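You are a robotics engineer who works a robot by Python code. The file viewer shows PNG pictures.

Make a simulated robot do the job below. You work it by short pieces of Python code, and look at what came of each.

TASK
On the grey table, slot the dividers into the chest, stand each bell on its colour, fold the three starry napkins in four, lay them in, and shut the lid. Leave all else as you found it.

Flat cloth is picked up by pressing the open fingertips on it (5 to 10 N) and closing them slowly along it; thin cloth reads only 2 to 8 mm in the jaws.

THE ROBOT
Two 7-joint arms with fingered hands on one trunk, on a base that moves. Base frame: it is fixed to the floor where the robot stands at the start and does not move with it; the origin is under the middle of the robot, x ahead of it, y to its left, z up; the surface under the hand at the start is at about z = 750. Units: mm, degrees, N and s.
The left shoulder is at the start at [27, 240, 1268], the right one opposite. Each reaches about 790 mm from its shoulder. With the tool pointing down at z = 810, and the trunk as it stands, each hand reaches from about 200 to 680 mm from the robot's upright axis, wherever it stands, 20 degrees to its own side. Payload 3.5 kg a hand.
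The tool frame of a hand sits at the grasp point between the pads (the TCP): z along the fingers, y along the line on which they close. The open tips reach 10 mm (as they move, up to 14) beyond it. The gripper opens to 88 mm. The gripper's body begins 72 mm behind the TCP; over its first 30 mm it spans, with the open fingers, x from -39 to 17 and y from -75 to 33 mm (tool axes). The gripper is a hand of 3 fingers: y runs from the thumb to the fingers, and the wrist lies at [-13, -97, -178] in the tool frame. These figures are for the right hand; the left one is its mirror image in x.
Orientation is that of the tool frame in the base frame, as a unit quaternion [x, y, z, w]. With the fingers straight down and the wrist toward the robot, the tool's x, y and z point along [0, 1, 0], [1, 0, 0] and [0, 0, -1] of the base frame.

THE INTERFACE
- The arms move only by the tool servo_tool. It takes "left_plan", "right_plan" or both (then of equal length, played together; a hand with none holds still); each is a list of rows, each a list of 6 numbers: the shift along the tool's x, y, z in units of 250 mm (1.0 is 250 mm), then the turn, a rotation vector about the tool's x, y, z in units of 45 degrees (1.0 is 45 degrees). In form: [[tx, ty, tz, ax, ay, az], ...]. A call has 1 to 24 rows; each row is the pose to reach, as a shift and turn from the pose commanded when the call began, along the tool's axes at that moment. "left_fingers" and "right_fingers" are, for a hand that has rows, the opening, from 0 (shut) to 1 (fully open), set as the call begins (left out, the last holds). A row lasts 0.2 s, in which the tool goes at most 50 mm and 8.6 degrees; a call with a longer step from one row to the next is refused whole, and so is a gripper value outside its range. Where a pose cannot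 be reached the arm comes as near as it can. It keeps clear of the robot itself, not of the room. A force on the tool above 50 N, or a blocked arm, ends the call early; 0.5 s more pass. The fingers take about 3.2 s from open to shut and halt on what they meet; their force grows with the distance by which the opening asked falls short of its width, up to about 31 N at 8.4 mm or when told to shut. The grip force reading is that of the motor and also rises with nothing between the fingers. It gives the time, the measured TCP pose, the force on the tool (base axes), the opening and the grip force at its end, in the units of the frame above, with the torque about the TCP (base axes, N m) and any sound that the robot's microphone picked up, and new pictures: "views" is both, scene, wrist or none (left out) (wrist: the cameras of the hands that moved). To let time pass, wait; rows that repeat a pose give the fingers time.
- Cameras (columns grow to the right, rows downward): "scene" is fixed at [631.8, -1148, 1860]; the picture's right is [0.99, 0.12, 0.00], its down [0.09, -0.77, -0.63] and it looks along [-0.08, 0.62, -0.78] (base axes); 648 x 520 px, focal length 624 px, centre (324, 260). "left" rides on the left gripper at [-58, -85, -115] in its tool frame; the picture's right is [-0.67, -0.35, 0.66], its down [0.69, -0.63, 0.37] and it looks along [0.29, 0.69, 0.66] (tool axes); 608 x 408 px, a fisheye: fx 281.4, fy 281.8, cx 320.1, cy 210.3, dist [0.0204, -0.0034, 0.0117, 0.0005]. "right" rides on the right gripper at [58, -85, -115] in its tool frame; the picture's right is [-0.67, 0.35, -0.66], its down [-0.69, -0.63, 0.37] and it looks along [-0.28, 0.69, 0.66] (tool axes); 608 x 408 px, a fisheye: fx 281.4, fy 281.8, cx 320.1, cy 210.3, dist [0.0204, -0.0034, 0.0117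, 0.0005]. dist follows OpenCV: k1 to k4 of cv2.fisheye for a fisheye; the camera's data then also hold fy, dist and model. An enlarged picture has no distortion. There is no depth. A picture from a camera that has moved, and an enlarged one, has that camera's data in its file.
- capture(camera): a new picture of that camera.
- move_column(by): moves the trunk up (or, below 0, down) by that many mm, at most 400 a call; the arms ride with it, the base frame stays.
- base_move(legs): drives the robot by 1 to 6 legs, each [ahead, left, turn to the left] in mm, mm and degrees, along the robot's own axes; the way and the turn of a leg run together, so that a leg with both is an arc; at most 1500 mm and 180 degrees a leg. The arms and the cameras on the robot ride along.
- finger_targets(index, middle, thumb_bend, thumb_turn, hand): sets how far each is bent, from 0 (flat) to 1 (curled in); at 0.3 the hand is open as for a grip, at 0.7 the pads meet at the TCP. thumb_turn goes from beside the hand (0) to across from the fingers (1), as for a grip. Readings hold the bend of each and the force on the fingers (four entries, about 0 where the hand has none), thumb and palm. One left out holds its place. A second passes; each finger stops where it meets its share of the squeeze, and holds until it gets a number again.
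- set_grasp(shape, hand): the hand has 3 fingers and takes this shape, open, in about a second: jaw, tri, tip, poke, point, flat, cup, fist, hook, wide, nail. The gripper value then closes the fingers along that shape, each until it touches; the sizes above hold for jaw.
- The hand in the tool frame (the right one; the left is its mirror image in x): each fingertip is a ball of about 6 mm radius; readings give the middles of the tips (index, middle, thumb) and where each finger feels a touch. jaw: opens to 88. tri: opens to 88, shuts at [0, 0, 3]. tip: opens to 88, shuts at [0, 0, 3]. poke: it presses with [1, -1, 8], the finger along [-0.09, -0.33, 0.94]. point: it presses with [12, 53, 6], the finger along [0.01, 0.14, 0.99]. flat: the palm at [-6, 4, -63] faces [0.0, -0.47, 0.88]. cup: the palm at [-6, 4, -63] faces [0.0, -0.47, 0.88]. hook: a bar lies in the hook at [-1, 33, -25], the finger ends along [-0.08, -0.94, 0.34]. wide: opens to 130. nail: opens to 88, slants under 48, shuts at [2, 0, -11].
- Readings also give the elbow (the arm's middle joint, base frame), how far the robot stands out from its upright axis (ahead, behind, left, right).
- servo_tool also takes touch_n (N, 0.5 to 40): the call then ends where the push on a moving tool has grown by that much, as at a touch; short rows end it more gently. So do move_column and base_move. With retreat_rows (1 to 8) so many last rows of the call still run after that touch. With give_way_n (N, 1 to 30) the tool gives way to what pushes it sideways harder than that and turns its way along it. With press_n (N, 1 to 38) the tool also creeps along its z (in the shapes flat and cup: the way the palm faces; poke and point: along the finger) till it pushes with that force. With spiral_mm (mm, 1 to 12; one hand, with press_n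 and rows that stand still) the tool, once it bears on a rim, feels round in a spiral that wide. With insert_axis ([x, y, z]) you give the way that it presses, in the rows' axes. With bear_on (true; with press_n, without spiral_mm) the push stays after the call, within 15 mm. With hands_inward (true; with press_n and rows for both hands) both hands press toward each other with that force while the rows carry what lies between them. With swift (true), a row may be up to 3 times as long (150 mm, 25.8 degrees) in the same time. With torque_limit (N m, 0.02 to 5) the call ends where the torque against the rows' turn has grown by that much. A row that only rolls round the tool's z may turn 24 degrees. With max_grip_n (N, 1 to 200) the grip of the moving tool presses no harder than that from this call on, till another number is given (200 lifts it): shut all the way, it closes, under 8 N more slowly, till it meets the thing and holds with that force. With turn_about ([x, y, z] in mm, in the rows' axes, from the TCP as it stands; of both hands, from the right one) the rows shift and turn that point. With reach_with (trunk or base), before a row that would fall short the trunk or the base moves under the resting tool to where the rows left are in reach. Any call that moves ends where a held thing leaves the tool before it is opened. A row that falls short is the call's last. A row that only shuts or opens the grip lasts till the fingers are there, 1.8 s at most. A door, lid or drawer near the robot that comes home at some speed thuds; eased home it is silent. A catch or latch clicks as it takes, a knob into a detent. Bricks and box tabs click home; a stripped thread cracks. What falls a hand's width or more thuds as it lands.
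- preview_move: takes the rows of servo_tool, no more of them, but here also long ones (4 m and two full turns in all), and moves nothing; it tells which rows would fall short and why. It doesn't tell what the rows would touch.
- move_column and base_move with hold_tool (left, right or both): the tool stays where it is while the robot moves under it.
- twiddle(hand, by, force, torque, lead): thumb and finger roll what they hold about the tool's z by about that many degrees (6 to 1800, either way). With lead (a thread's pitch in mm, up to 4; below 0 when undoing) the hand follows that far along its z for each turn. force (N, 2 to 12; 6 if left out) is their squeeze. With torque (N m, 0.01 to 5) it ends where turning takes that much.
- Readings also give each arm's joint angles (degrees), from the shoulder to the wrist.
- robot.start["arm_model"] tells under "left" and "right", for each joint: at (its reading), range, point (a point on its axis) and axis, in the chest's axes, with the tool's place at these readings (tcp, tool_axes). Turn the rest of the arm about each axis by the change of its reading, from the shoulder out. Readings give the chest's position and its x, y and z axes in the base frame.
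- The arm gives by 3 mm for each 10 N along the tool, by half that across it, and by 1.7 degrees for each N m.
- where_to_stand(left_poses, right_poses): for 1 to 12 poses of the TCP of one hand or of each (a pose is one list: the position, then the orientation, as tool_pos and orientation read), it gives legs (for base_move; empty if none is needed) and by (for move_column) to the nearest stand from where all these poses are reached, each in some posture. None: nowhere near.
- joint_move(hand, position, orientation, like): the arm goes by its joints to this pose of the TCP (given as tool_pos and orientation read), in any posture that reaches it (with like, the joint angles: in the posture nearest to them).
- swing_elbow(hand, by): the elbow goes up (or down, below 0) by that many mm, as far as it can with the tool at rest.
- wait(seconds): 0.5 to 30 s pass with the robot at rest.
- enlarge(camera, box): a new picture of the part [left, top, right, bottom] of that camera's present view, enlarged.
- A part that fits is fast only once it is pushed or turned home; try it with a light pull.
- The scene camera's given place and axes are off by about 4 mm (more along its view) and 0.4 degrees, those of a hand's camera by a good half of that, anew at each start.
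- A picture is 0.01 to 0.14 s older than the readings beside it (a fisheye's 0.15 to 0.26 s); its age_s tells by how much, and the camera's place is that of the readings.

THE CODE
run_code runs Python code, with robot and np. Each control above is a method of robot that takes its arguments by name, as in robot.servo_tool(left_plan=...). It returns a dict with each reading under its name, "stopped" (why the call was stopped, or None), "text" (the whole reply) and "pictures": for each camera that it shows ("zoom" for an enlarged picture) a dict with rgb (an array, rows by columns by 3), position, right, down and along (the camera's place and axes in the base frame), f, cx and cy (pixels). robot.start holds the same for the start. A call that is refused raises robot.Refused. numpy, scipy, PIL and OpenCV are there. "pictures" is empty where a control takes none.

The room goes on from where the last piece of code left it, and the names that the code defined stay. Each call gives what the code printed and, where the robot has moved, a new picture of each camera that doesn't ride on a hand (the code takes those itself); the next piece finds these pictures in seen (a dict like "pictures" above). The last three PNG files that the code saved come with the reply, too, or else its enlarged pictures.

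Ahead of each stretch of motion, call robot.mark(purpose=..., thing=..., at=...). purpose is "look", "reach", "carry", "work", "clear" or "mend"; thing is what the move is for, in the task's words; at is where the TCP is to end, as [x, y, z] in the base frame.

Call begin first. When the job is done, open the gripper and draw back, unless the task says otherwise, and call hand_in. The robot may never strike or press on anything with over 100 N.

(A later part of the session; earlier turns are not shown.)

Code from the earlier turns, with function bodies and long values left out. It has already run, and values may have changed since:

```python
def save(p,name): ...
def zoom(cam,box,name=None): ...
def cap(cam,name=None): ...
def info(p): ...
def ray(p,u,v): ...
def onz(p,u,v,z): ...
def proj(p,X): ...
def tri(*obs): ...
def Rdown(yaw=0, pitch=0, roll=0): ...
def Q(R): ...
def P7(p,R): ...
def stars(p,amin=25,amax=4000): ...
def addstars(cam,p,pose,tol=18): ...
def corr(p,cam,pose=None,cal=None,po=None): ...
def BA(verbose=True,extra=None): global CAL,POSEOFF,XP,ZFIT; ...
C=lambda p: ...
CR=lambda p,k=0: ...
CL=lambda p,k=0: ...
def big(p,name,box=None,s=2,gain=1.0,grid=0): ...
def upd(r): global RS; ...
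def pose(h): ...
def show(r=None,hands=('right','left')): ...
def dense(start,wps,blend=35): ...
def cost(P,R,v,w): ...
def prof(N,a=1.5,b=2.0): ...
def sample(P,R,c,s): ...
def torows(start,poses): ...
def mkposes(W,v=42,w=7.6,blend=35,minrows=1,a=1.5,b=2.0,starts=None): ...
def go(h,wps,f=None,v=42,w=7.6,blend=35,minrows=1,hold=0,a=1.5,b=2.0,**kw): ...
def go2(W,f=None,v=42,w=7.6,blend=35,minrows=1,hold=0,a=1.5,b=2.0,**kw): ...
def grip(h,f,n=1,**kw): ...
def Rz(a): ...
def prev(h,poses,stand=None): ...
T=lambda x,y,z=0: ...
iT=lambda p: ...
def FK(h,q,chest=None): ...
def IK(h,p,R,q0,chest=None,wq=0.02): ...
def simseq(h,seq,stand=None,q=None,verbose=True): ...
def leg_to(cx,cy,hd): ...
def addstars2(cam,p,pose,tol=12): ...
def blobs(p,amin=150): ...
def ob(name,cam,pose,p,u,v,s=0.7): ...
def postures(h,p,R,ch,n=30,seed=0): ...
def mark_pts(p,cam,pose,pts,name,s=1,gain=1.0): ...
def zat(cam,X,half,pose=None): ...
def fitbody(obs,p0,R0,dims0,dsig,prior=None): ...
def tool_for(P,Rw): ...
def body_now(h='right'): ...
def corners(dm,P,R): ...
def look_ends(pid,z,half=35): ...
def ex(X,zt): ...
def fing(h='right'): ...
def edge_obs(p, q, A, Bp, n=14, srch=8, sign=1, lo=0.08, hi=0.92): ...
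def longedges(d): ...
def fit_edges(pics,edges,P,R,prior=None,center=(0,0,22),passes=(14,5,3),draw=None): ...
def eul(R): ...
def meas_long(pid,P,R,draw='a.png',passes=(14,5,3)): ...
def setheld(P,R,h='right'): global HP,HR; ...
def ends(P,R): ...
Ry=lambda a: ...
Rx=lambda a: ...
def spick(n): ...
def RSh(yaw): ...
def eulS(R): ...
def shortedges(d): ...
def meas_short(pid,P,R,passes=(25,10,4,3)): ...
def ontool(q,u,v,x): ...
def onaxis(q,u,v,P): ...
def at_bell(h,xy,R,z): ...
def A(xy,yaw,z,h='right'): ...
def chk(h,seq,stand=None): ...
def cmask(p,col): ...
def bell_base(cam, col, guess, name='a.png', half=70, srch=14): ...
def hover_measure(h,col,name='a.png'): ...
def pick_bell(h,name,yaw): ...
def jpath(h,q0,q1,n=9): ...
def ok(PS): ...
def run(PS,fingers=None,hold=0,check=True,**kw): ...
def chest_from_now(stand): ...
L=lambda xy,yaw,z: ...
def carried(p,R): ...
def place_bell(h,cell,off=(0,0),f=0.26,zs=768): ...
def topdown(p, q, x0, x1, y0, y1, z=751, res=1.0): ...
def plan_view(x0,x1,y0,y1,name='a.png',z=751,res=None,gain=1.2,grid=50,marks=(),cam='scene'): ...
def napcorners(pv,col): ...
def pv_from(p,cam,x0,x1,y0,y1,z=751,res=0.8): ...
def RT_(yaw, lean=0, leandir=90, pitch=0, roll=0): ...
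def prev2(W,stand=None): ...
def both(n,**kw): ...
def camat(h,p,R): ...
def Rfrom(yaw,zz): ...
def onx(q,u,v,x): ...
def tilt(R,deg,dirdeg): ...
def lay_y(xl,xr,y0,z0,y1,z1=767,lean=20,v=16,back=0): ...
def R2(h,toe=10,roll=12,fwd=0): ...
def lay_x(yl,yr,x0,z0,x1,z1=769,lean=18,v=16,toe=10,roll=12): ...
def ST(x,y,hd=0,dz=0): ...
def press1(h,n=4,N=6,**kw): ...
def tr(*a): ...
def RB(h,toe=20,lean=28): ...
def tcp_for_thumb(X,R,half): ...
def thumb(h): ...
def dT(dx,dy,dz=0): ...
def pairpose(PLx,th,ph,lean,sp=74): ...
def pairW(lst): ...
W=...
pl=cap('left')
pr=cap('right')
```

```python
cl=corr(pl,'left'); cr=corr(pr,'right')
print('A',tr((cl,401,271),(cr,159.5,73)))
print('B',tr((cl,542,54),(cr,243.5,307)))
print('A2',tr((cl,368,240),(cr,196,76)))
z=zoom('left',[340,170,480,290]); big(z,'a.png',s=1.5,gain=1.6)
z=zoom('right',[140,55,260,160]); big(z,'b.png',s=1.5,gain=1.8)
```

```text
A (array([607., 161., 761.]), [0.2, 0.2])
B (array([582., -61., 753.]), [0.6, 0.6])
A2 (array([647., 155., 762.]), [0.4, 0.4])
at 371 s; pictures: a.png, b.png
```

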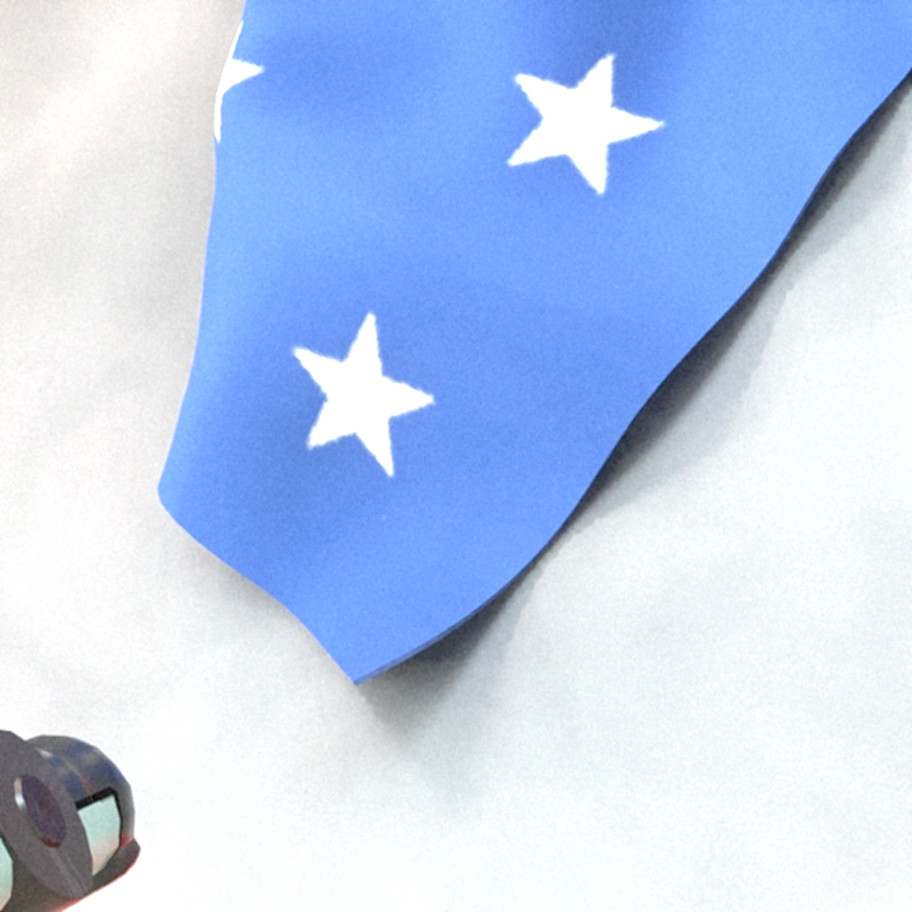

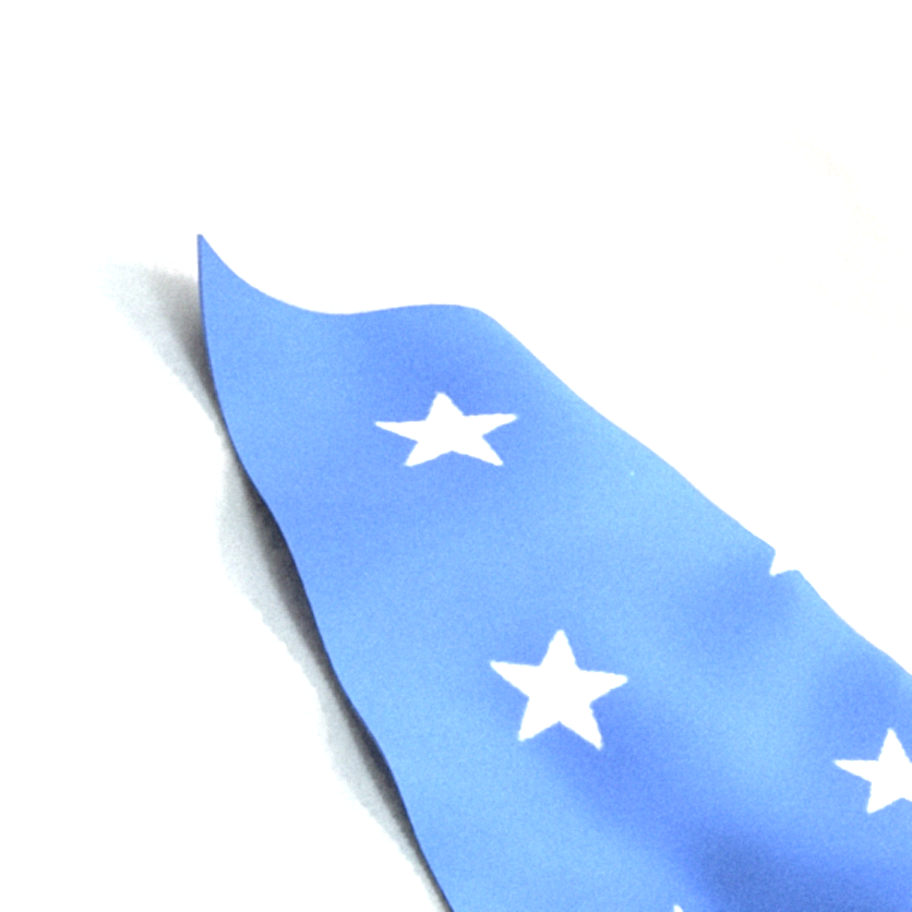

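```python
RL=RT_(-22,2,158); RR=RT_(33,2,213)
pL=T(612,151.5,764); pR=T(602,-45,764)
robot.mark(purpose='reach',thing='blue napkin',at=[float(x) for x in pL])
go2({'left':[(pL+[0,0,22],RL,10),(pL,RL)],'right':[(pR+[0,0,22],RR,10),(pR,RR)]},f={'left':0.25,'right':0.3},v=22,hold=1)
both(5,press_n=6)
show()
pl=cap('left'); pr=cap('right')
big(pl,'b.png',box=[230,130,480,380],s=3.5,gain=1.3,grid=50); big(pr,'c.png',box=[160,130,410,380],s=3.5,gain=1.3,grid=50)
```

```text
t 374.1 stopped: None base [44.9, 5.2, -5.5] chest [65.9, 3.7, 1133.5]
right [ 594.6 -105.3  761. ] yaw 27.2 z [ 0.027  0.009 -1.   ] F [-3.0, 0.0, 8.3] M [-0.06, -0.36, -0.21] w 25.2 gf 0.0 elbow [359.0, -375.0, 1063.0] q [76.8, 41.3, -89.6, 88.8, 52.7, -43.6, 68.4]
left [623.5  89.1 760.5] yaw -27.8 z [ 0.03  -0.022 -0.999] F [-0.5, -0.7, 5.7] M [0.15, 0.0, 0.27] w 22.0 gf 0.1 elbow [413.0, 365.0, 1080.0] q [76.1, 51.4, -92.5, 92.8, 47.5, -41.9, 78.9]
at 374 s; pictures: scene, b.png, c.png
```

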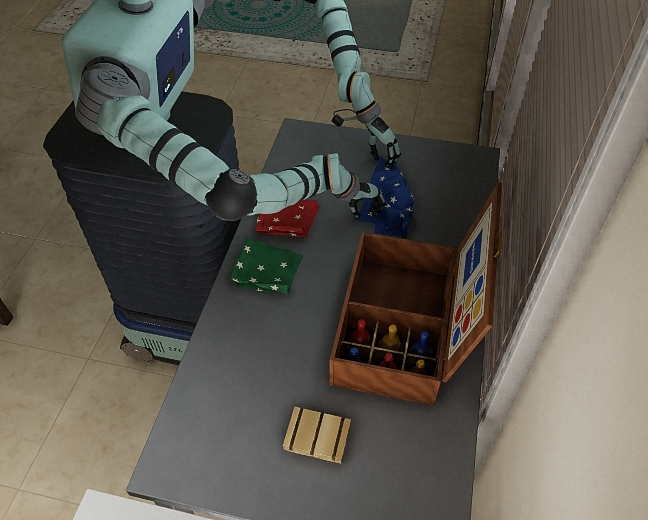

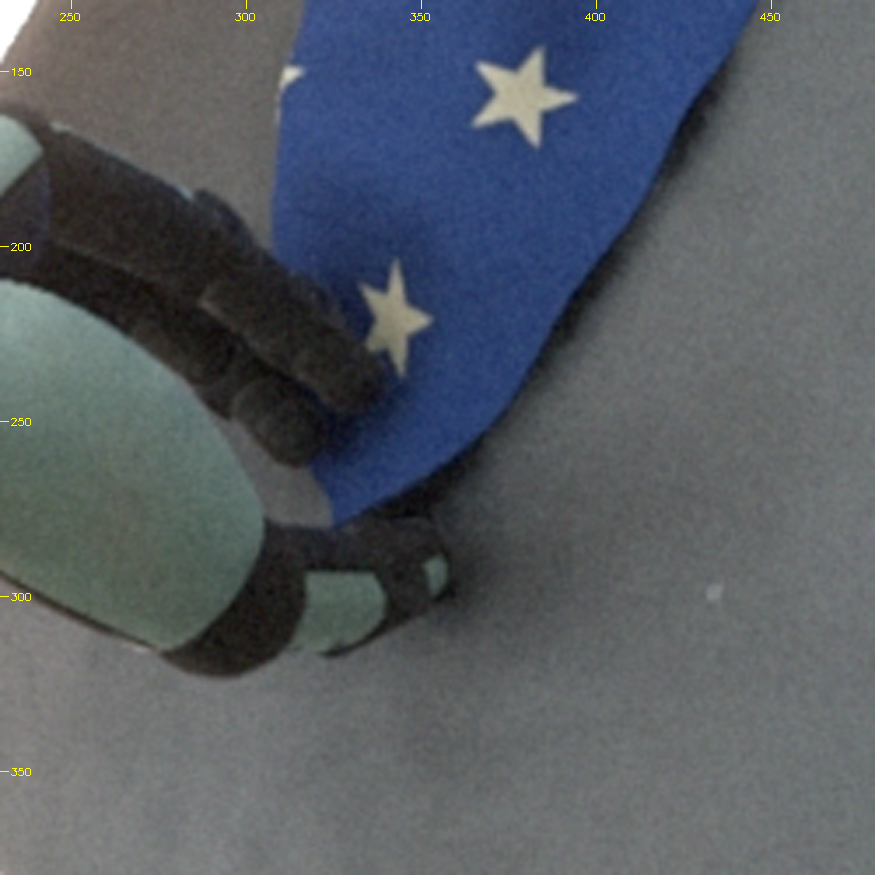

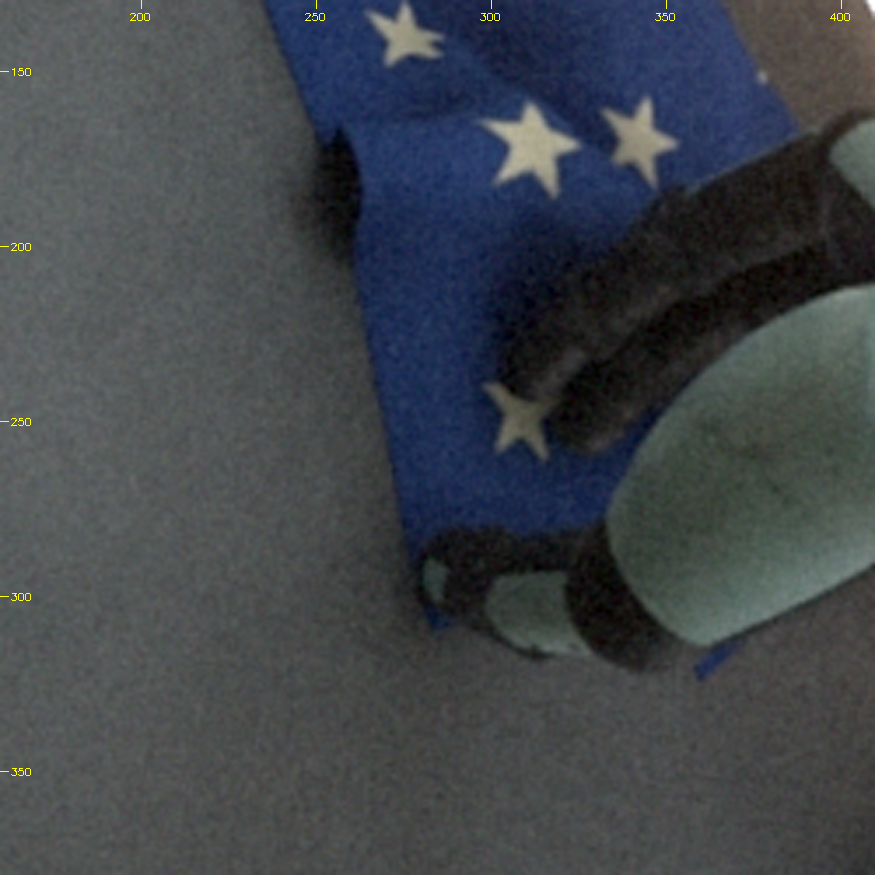

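```python
robot.mark(purpose='work',thing='blue napkin',at=[float(x) for x in pose('left')[0]])
both(7,press_n=5.5,left_fingers=0,right_fingers=0,max_grip_n=14)
show(); fing('left'); fing('right')
pl=cap('left'); pr=cap('right')
big(pl,'b.png',box=[230,130,480,380],s=3.5,gain=1.3,grid=50); big(pr,'c.png',box=[160,130,410,380],s=3.5,gain=1.3,grid=50)
```

```text
t 377.3 stopped: None base [44.9, 5.2, -5.5] chest [66.3, 3.5, 1133.4]
right [ 594.9 -105.1  760.3] yaw 27.2 z [ 0.03  0.01 -1.  ] F [-0.9, 1.1, 5.3] M [0.0, -0.32, -0.14] w 0.0 gf 13.8 elbow [358.0, -375.0, 1061.0] q [76.5, 41.3, -89.3, 88.9, 52.0, -43.6, 68.7]
left [623.7  88.6 761.6] yaw -27.9 z [ 0.031 -0.024 -0.999] F [-1.5, -0.5, 5.2] M [-0.15, -0.02, 0.06] w 0.0 gf 14.6 elbow [412.0, 366.0, 1081.0] q [76.0, 51.6, -92.3, 93.1, 47.3, -42.0, 79.0]
377.3 [[-5.1, 1.1, 2.9], [8.3, -0.7, 4.2], [0.5, -7.3, 3.4]] [0.0, 0.0, 0.0, 0.1, 0.0, 0.0] [None, None, [-2.6, -19.4, 10.4]] 14.6
377.3 [[5.8, -0.9, 2.1], [-10.1, -2.9, 3.0], [-2.3, 0.6, 1.6]] [0.1, 0.0, 0.1, 0.0, 0.0, 0.0] [None, None, [2.9, -22.3, 10.5]] 13.8
at 377 s; pictures: scene, b.png, c.png
```

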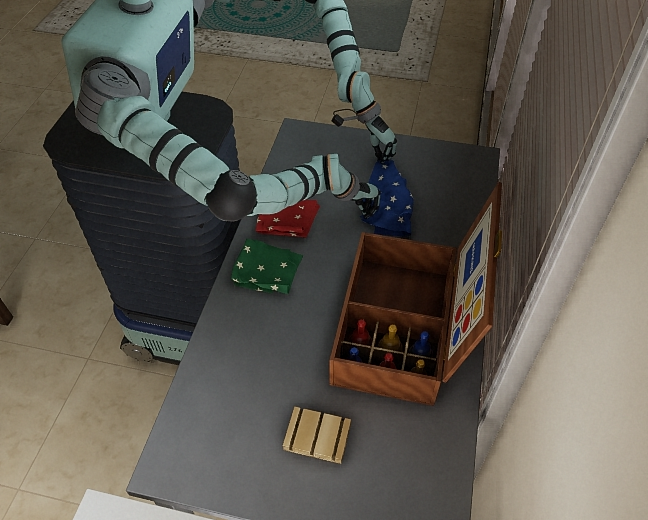

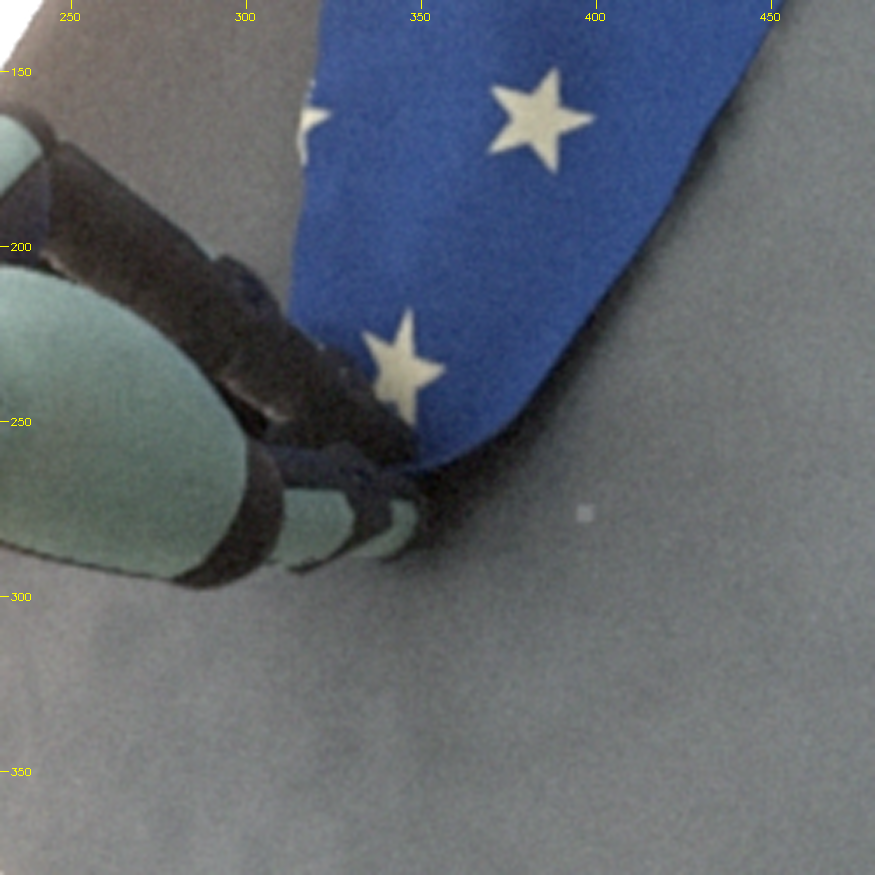

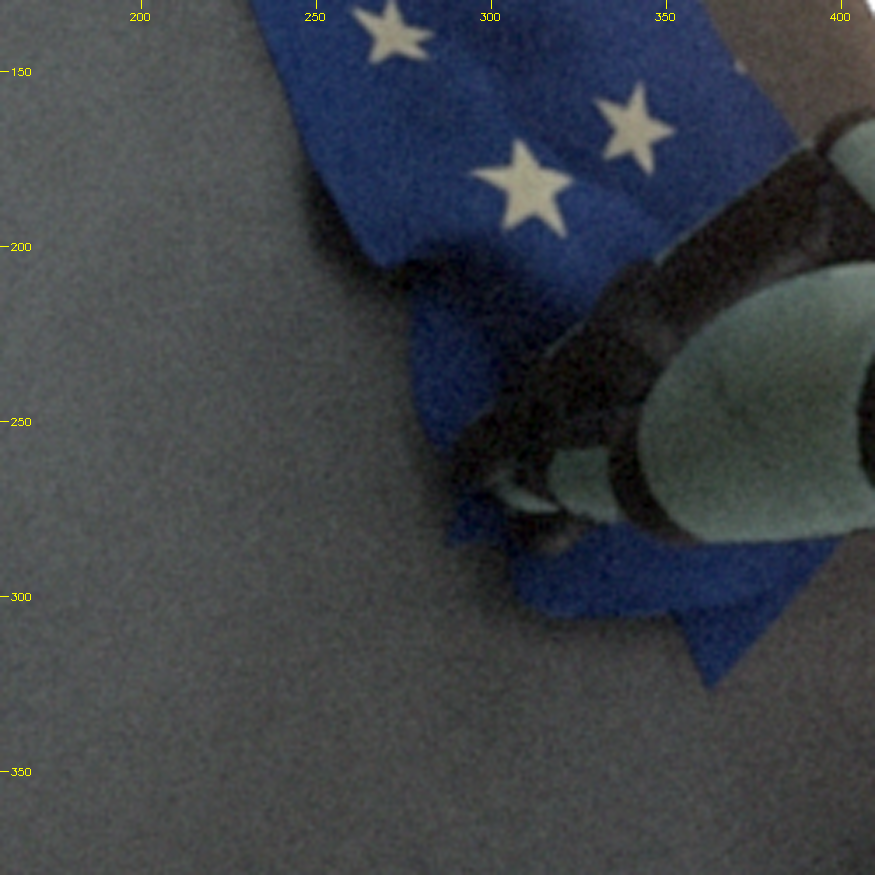

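```python
WL=[(T(614,158,800),RT_(-20,2,160),20),(T(632,205,910),RT_(-14,4,170),40),(T(640,247,1030),RT_(-10,6,175))]
WR=[(T(604,-47,800),RT_(30,2,210),20),(T(628,-10,910),RT_(26,4,200),40),(T(640,27,1030),RT_(22,6,195))]
robot.mark(purpose='work',thing='blue napkin',at=[float(x) for x in WL[-1][0]])
go2({'left':WL,'right':WR},v=24,hold=3)
show()
z=zoom('scene',[300,60,480,260]); big(z,'a.png',s=1.4,gain=1.3)
pl=cap('left'); pr=cap('right')
big(pl,'b.png',s=2,gain=1.3,grid=50); big(pr,'c.png',s=2,gain=1.3,grid=50)
```

```text
t 381.6 stopped: None base [44.9, 5.2, -5.5] chest [67.2, 4.3, 1135.7]
right [ 638.9  -37.5 1027.3] yaw 16.5 z [ 0.103  0.021 -0.995] F [-1.3, -0.5, -0.6] M [0.18, -0.21, -0.16] w 0.0 gf 2.6 elbow [383.0, -329.0, 1210.0] q [104.9, 40.7, -80.2, 90.5, 84.5, -71.3, 79.7]
left [ 661.8  181.7 1027.1] yaw -15.7 z [ 0.101 -0.014 -0.995] F [0.2, -1.3, -0.1] M [0.1, 0.0, 0.18] w 0.0 gf 14.3 elbow [357.0, 432.0, 1233.0] q [102.7, 76.7, -88.9, 104.6, 87.1, -58.9, 67.3]
at 382 s; pictures: scene, a.png, b.png, c.png
```

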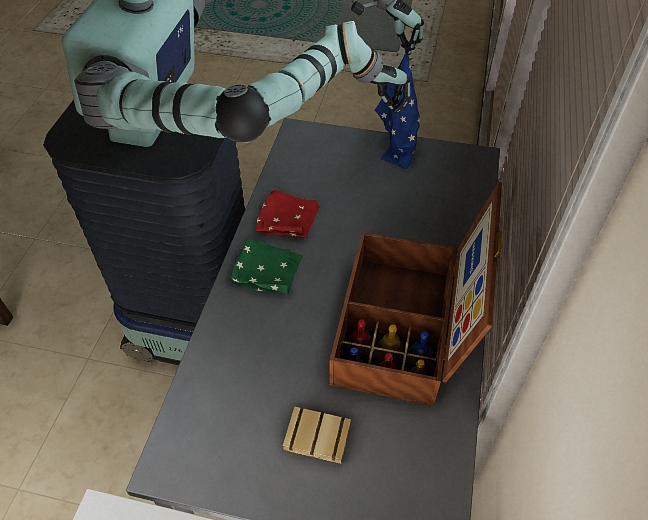

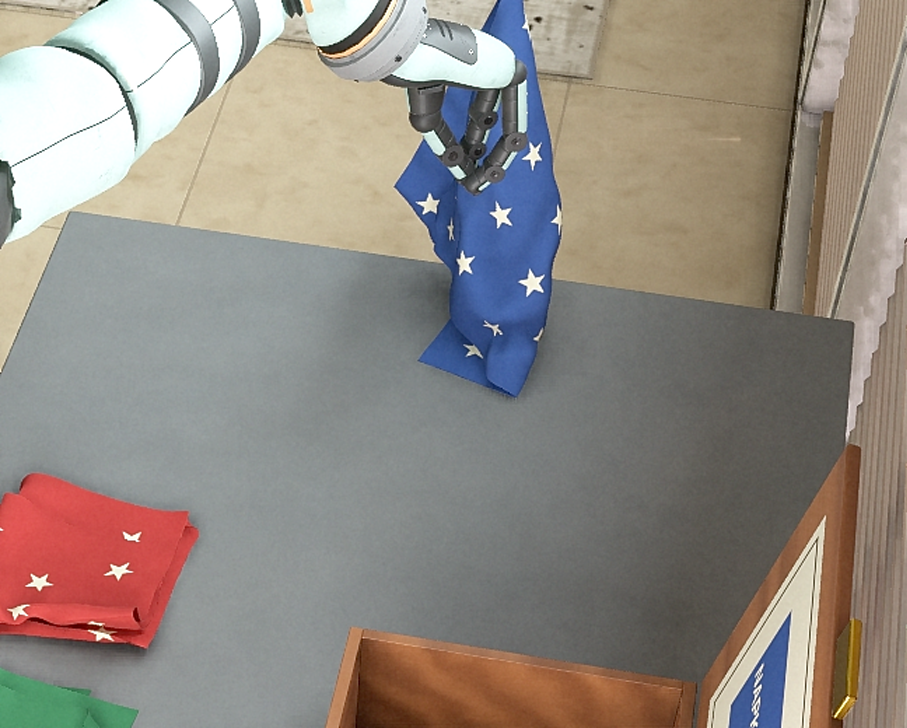

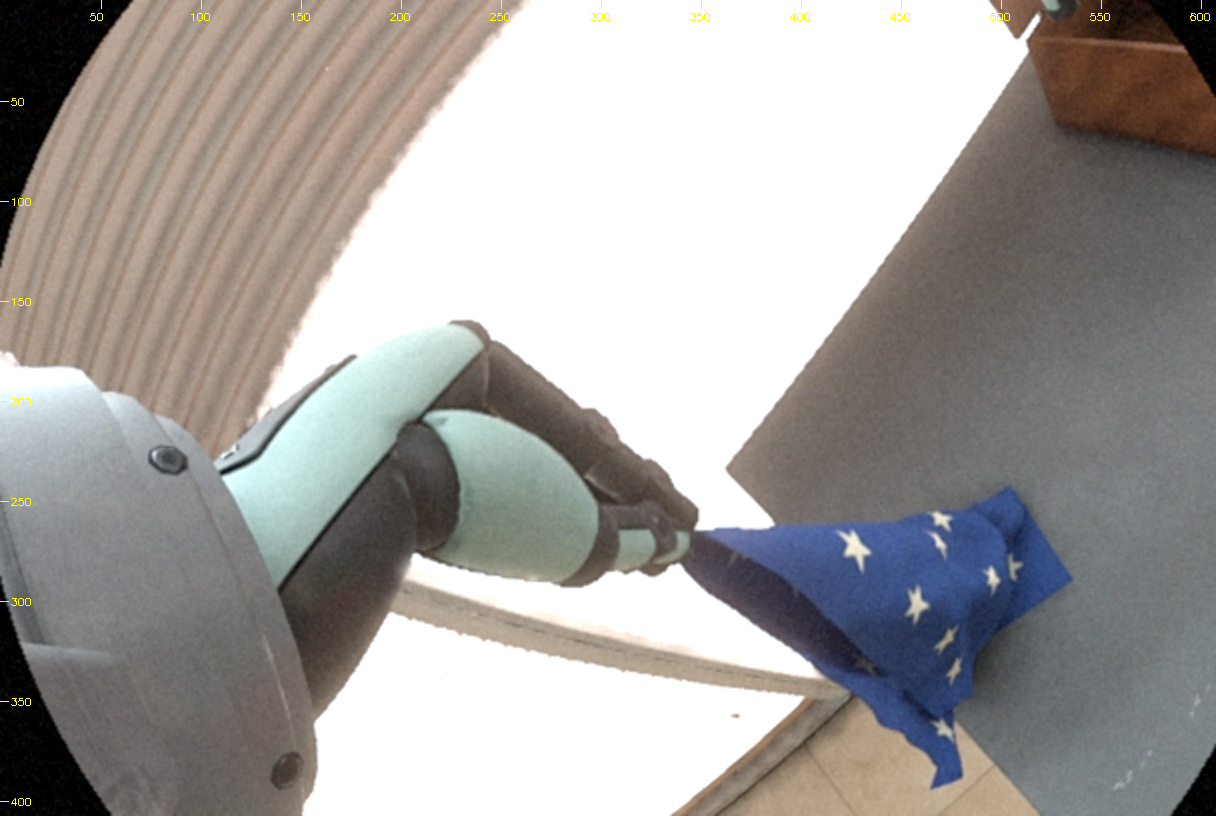

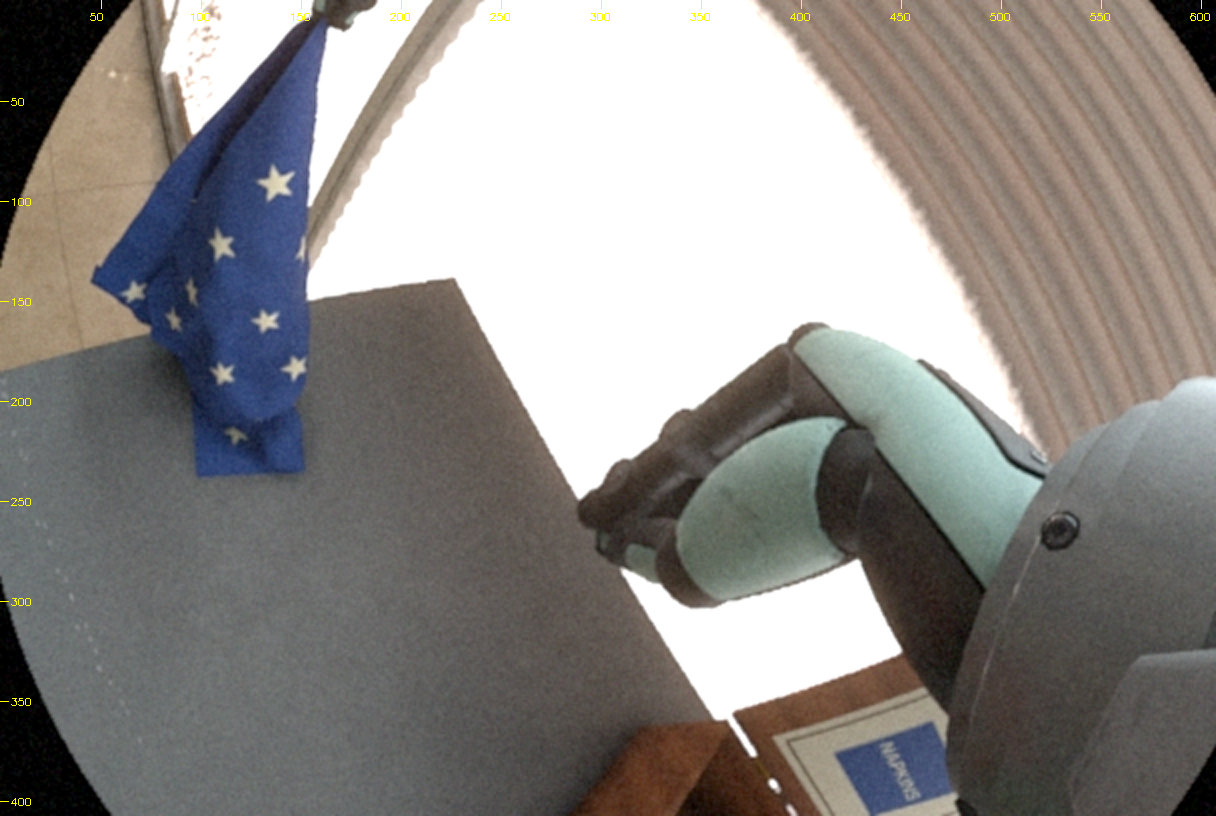

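```python
zl=zoom('left',[330,220,550,408]); big(zl,'b.png',s=1.6,gain=1.3,grid=50)
zr=zoom('right',[20,0,200,250]); big(zr,'c.png',s=1.6,gain=1.3,grid=50)
zs=zoom('scene',[350,40,450,180]); big(zs,'a.png',s=1.5,gain=1.3,grid=50)
print(zl['rgb'].shape,zr['rgb'].shape,zs['rgb'].shape)
cl=corr(pl,'left'); cr=corr(pr,'right')
print(tr((cl,465,393),(cr,46,139)),tr((cl,481,388),(cr,46,139)))
print(tr((cl,505,243),(cr,151,235)),tr((cl,535,289),(cr,98,237)))
```

```text
(608, 608, 3) (608, 608, 3) (520, 648, 3)
(array([574., 308., 784.]), [2.9, 2.9]) (array([566., 281., 820.]), [0.7, 0.7])
(array([677., 142., 754.]), [0.4, 0.4]) (array([605., 166., 755.]), [0.7, 0.7])
at 382 s; pictures: b.png, c.png, a.png
```

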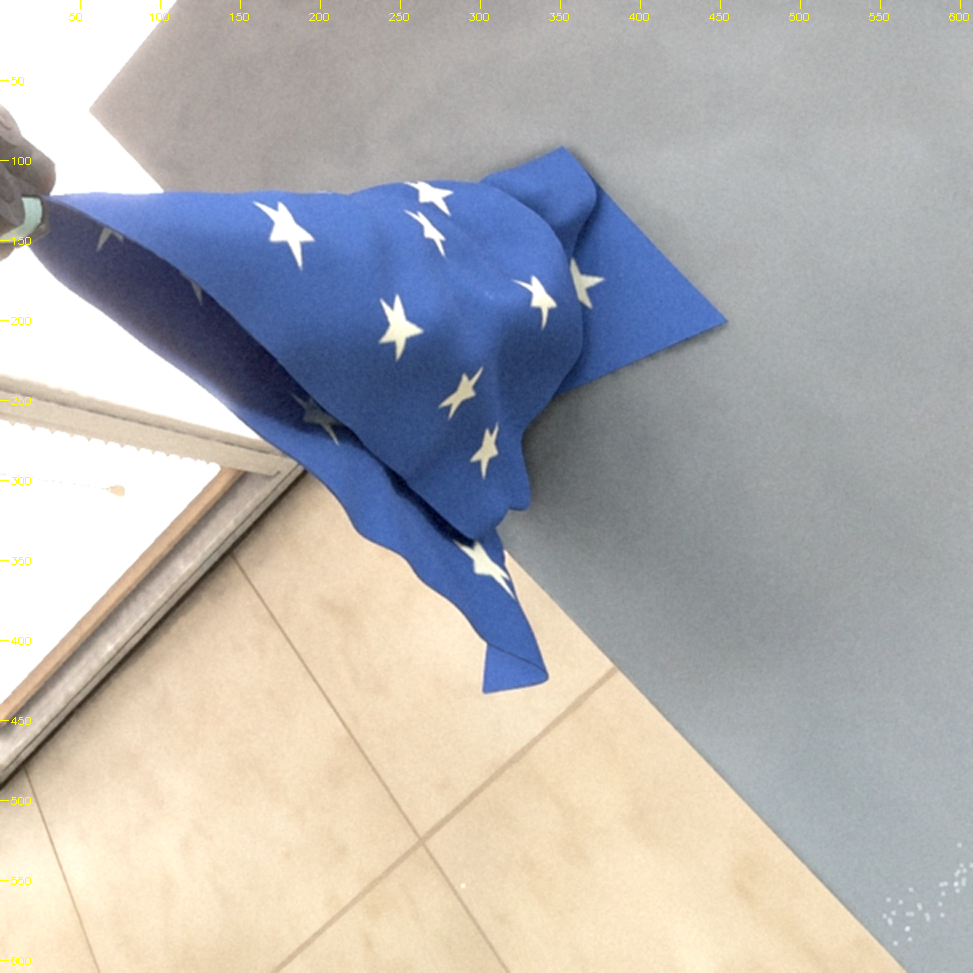

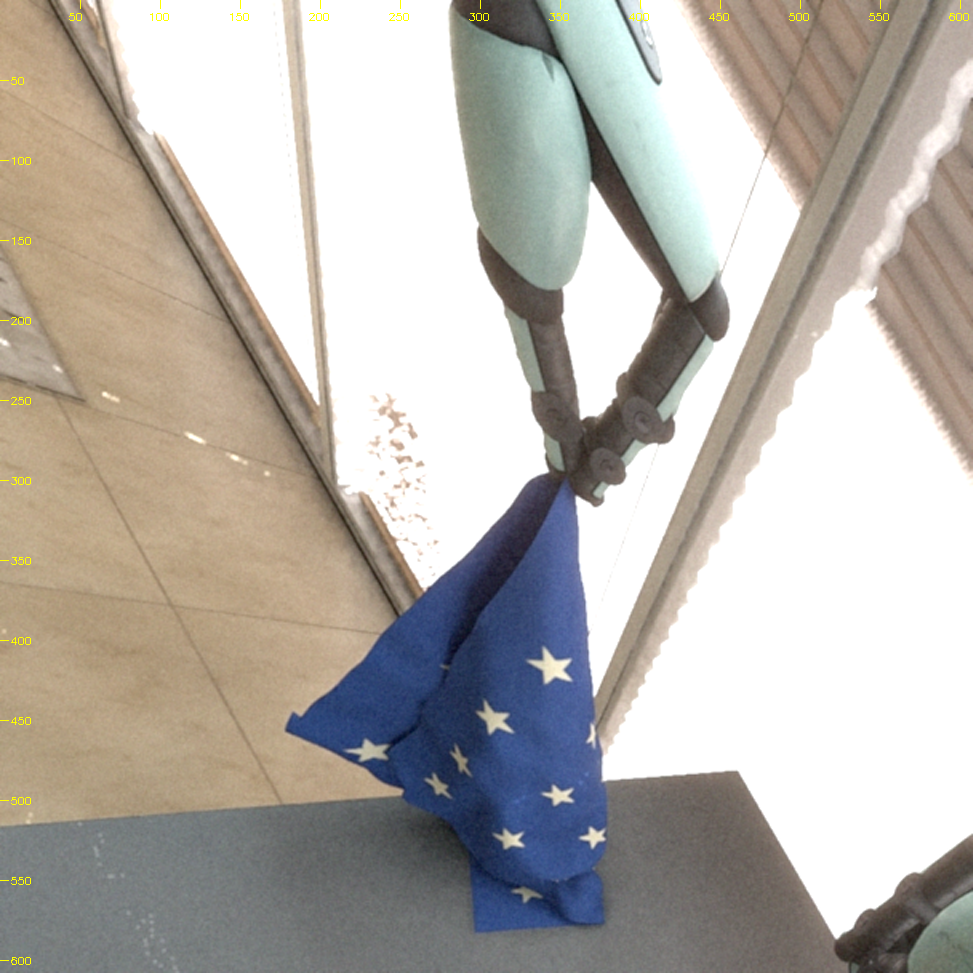

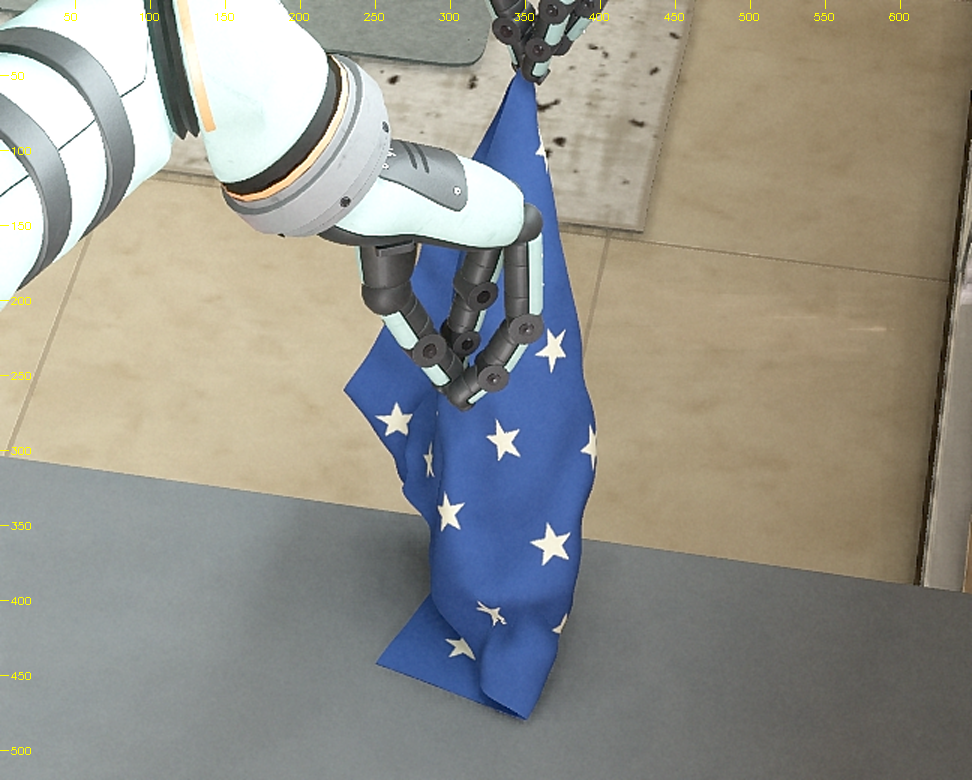

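```python
czl=corr(zl,'left'); czr=corr(zr,'right'); czs=corr(zs,'scene')
f=1/1.6
def P2(a,b): return tr((czl,a[0]*f,a[1]*f),(czr,b[0]*f,b[1]*f))
print('star1',P2((457,372),(550,666)))
print('star2',P2((400,328),(494,718)))
zl2=zat('left',T(610,235,820),45); zr2=zat('right',T(610,235,820),40)
big(zl2,'a.png',s=1.5,gain=1.5,grid=50); big(zr2,'b.png',s=1.5,gain=1.5,grid=50)
for nm,a,b in [('s1',(287,232),(550,666)),('s2',(400,328),(494,718)),('s3',(462,392),(460,760)),('s4',(487,452),(438,786)),('s5',(537,298),(508,840)),('s6',(427,230),(559,796)),('s1b',(457,230),(550,666)),('B',(475,540),(388,750)),('Bb',(527,507),(404,792)),('sD',(487,565),(367,750)),('D',(548,678),(286,731)),('D2',(484,692),(293,713))]:
    print(nm,P2(a,b))
```

```text
star1 (array([609., 215., 957.]), [20.7, 20.7])
star2 (array([622., 229., 900.]), [0.6, 0.6])
s1 (array([638., 225., 945.]), [0.1, 0.1])
s2 (array([622., 229., 900.]), [0.6, 0.6])
s3 (array([615., 235., 854.]), [0.0, 0.0])
s4 (array([613., 249., 804.]), [0.3, 0.3])
s5 (array([629., 199., 815.]), [0.5, 0.5])
s6 (array([651., 203., 858.]), [0.1, 0.1])
s1b (array([611., 199., 971.]), [10.5, 10.5])
B (array([598., 271., 812.]), [0.7, 0.7])
Bb (array([600., 255., 790.]), [0.9, 0.9])
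sD (array([592., 275., 808.]), [0.3, 0.3])
D (array([565., 283., 815.]), [0.2, 0.2])
D2 (array([573., 304., 803.]), [0.0, 0.0])
at 382 s; pictures: a.png, b.png
```

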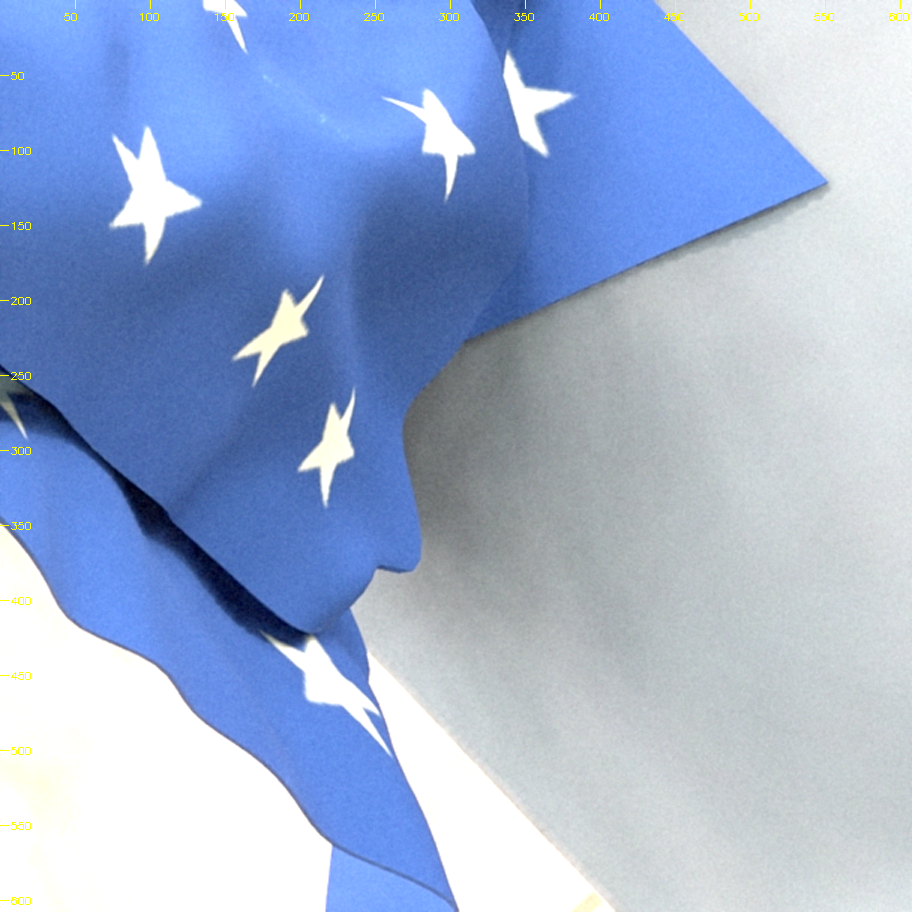

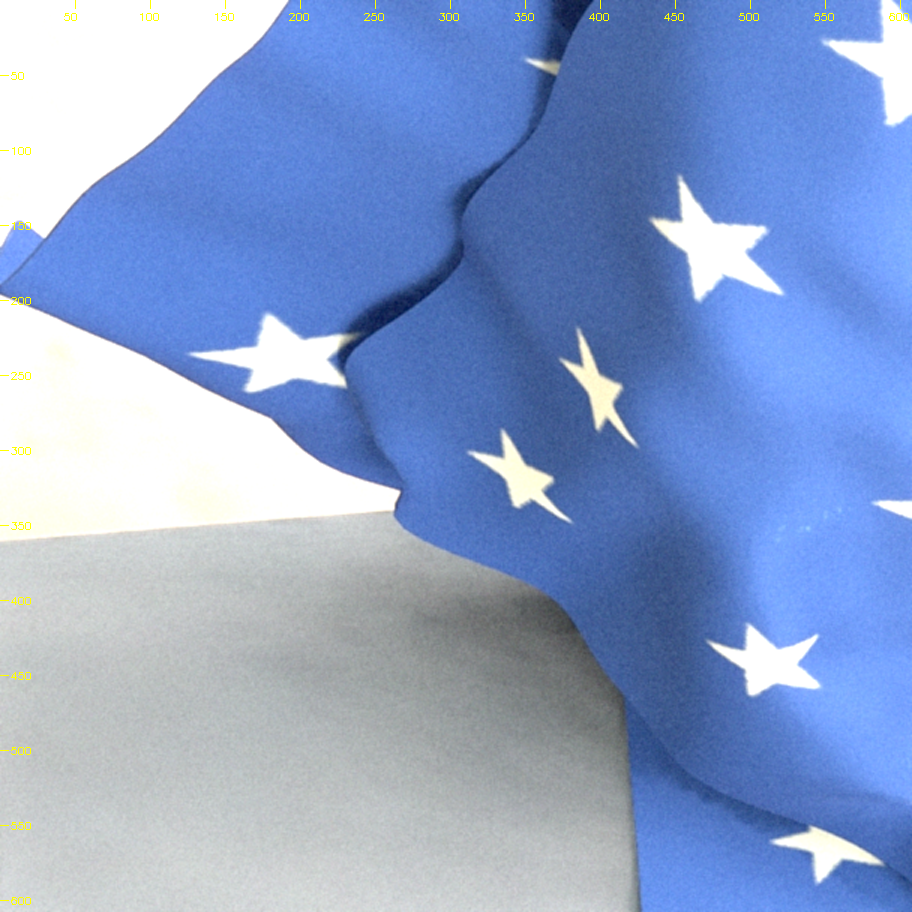

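```python
WL=[(T(636,215,1075),RT_(-10,10,175),30),(T(632,135,1108),RT_(-10,16,175))]
WR=[(T(560,10,1010),RT_(45,15,190),40),(T(478,120,930),RT_(80,38,180))]
print(prev2({'left':[w[:2] for w in WL],'right':[w[:2] for w in WR]}))
```

```text
every row is in reach
at 382 s; pictures: scene
```

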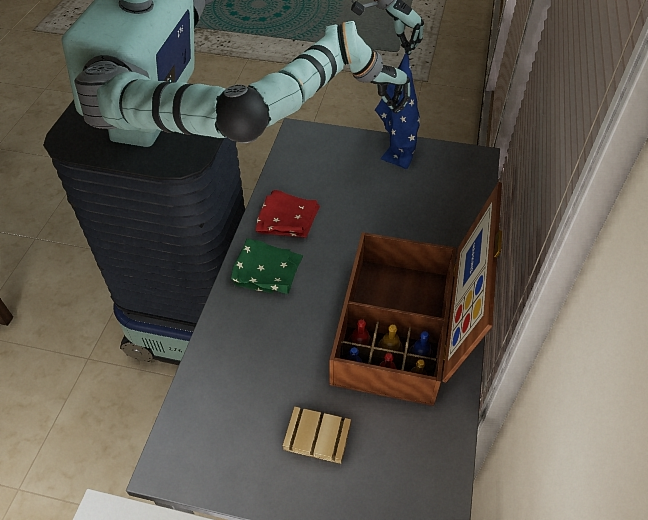

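```python
robot.mark(purpose='mend',thing='blue napkin',at=[float(x) for x in WR[-1][0]])
go2({'left':WL,'right':WR},f={'left':0,'right':0.45},v=26,hold=3)
show()
z=zoom('scene',[330,40,470,220]); big(z,'a.png',s=1.4,gain=1.3)
pl=cap('left'); pr=cap('right')
big(pl,'b.png',s=2,gain=1.3,grid=50); big(pr,'c.png',s=2,gain=1.3,grid=50)
```

```text
t 385.3 stopped: None base [44.9, 5.2, -5.5] chest [67.3, 4.1, 1134.8]
right [487.2  70.6 929.7] yaw 76.5 z [ 0.614 -0.058 -0.787] F [1.9, 0.3, -1.2] M [0.39, 0.05, 0.14] w 40.2 gf 0.1 elbow [400.0, -289.0, 1150.0] q [97.5, 29.8, -90.0, 118.9, 43.4, -70.2, 61.1]
left [ 642.3   70.4 1108. ] yaw -15.8 z [ 0.27  -0.058 -0.961] F [-0.6, -1.0, -0.7] M [-0.04, 0.0, 0.12] w 0.0 gf 13.9 elbow [383.0, 379.0, 1269.0] q [113.9, 66.3, -86.7, 109.5, 81.4, -70.7, 90.4]
at 386 s; pictures: scene, a.png, b.png, c.png
```

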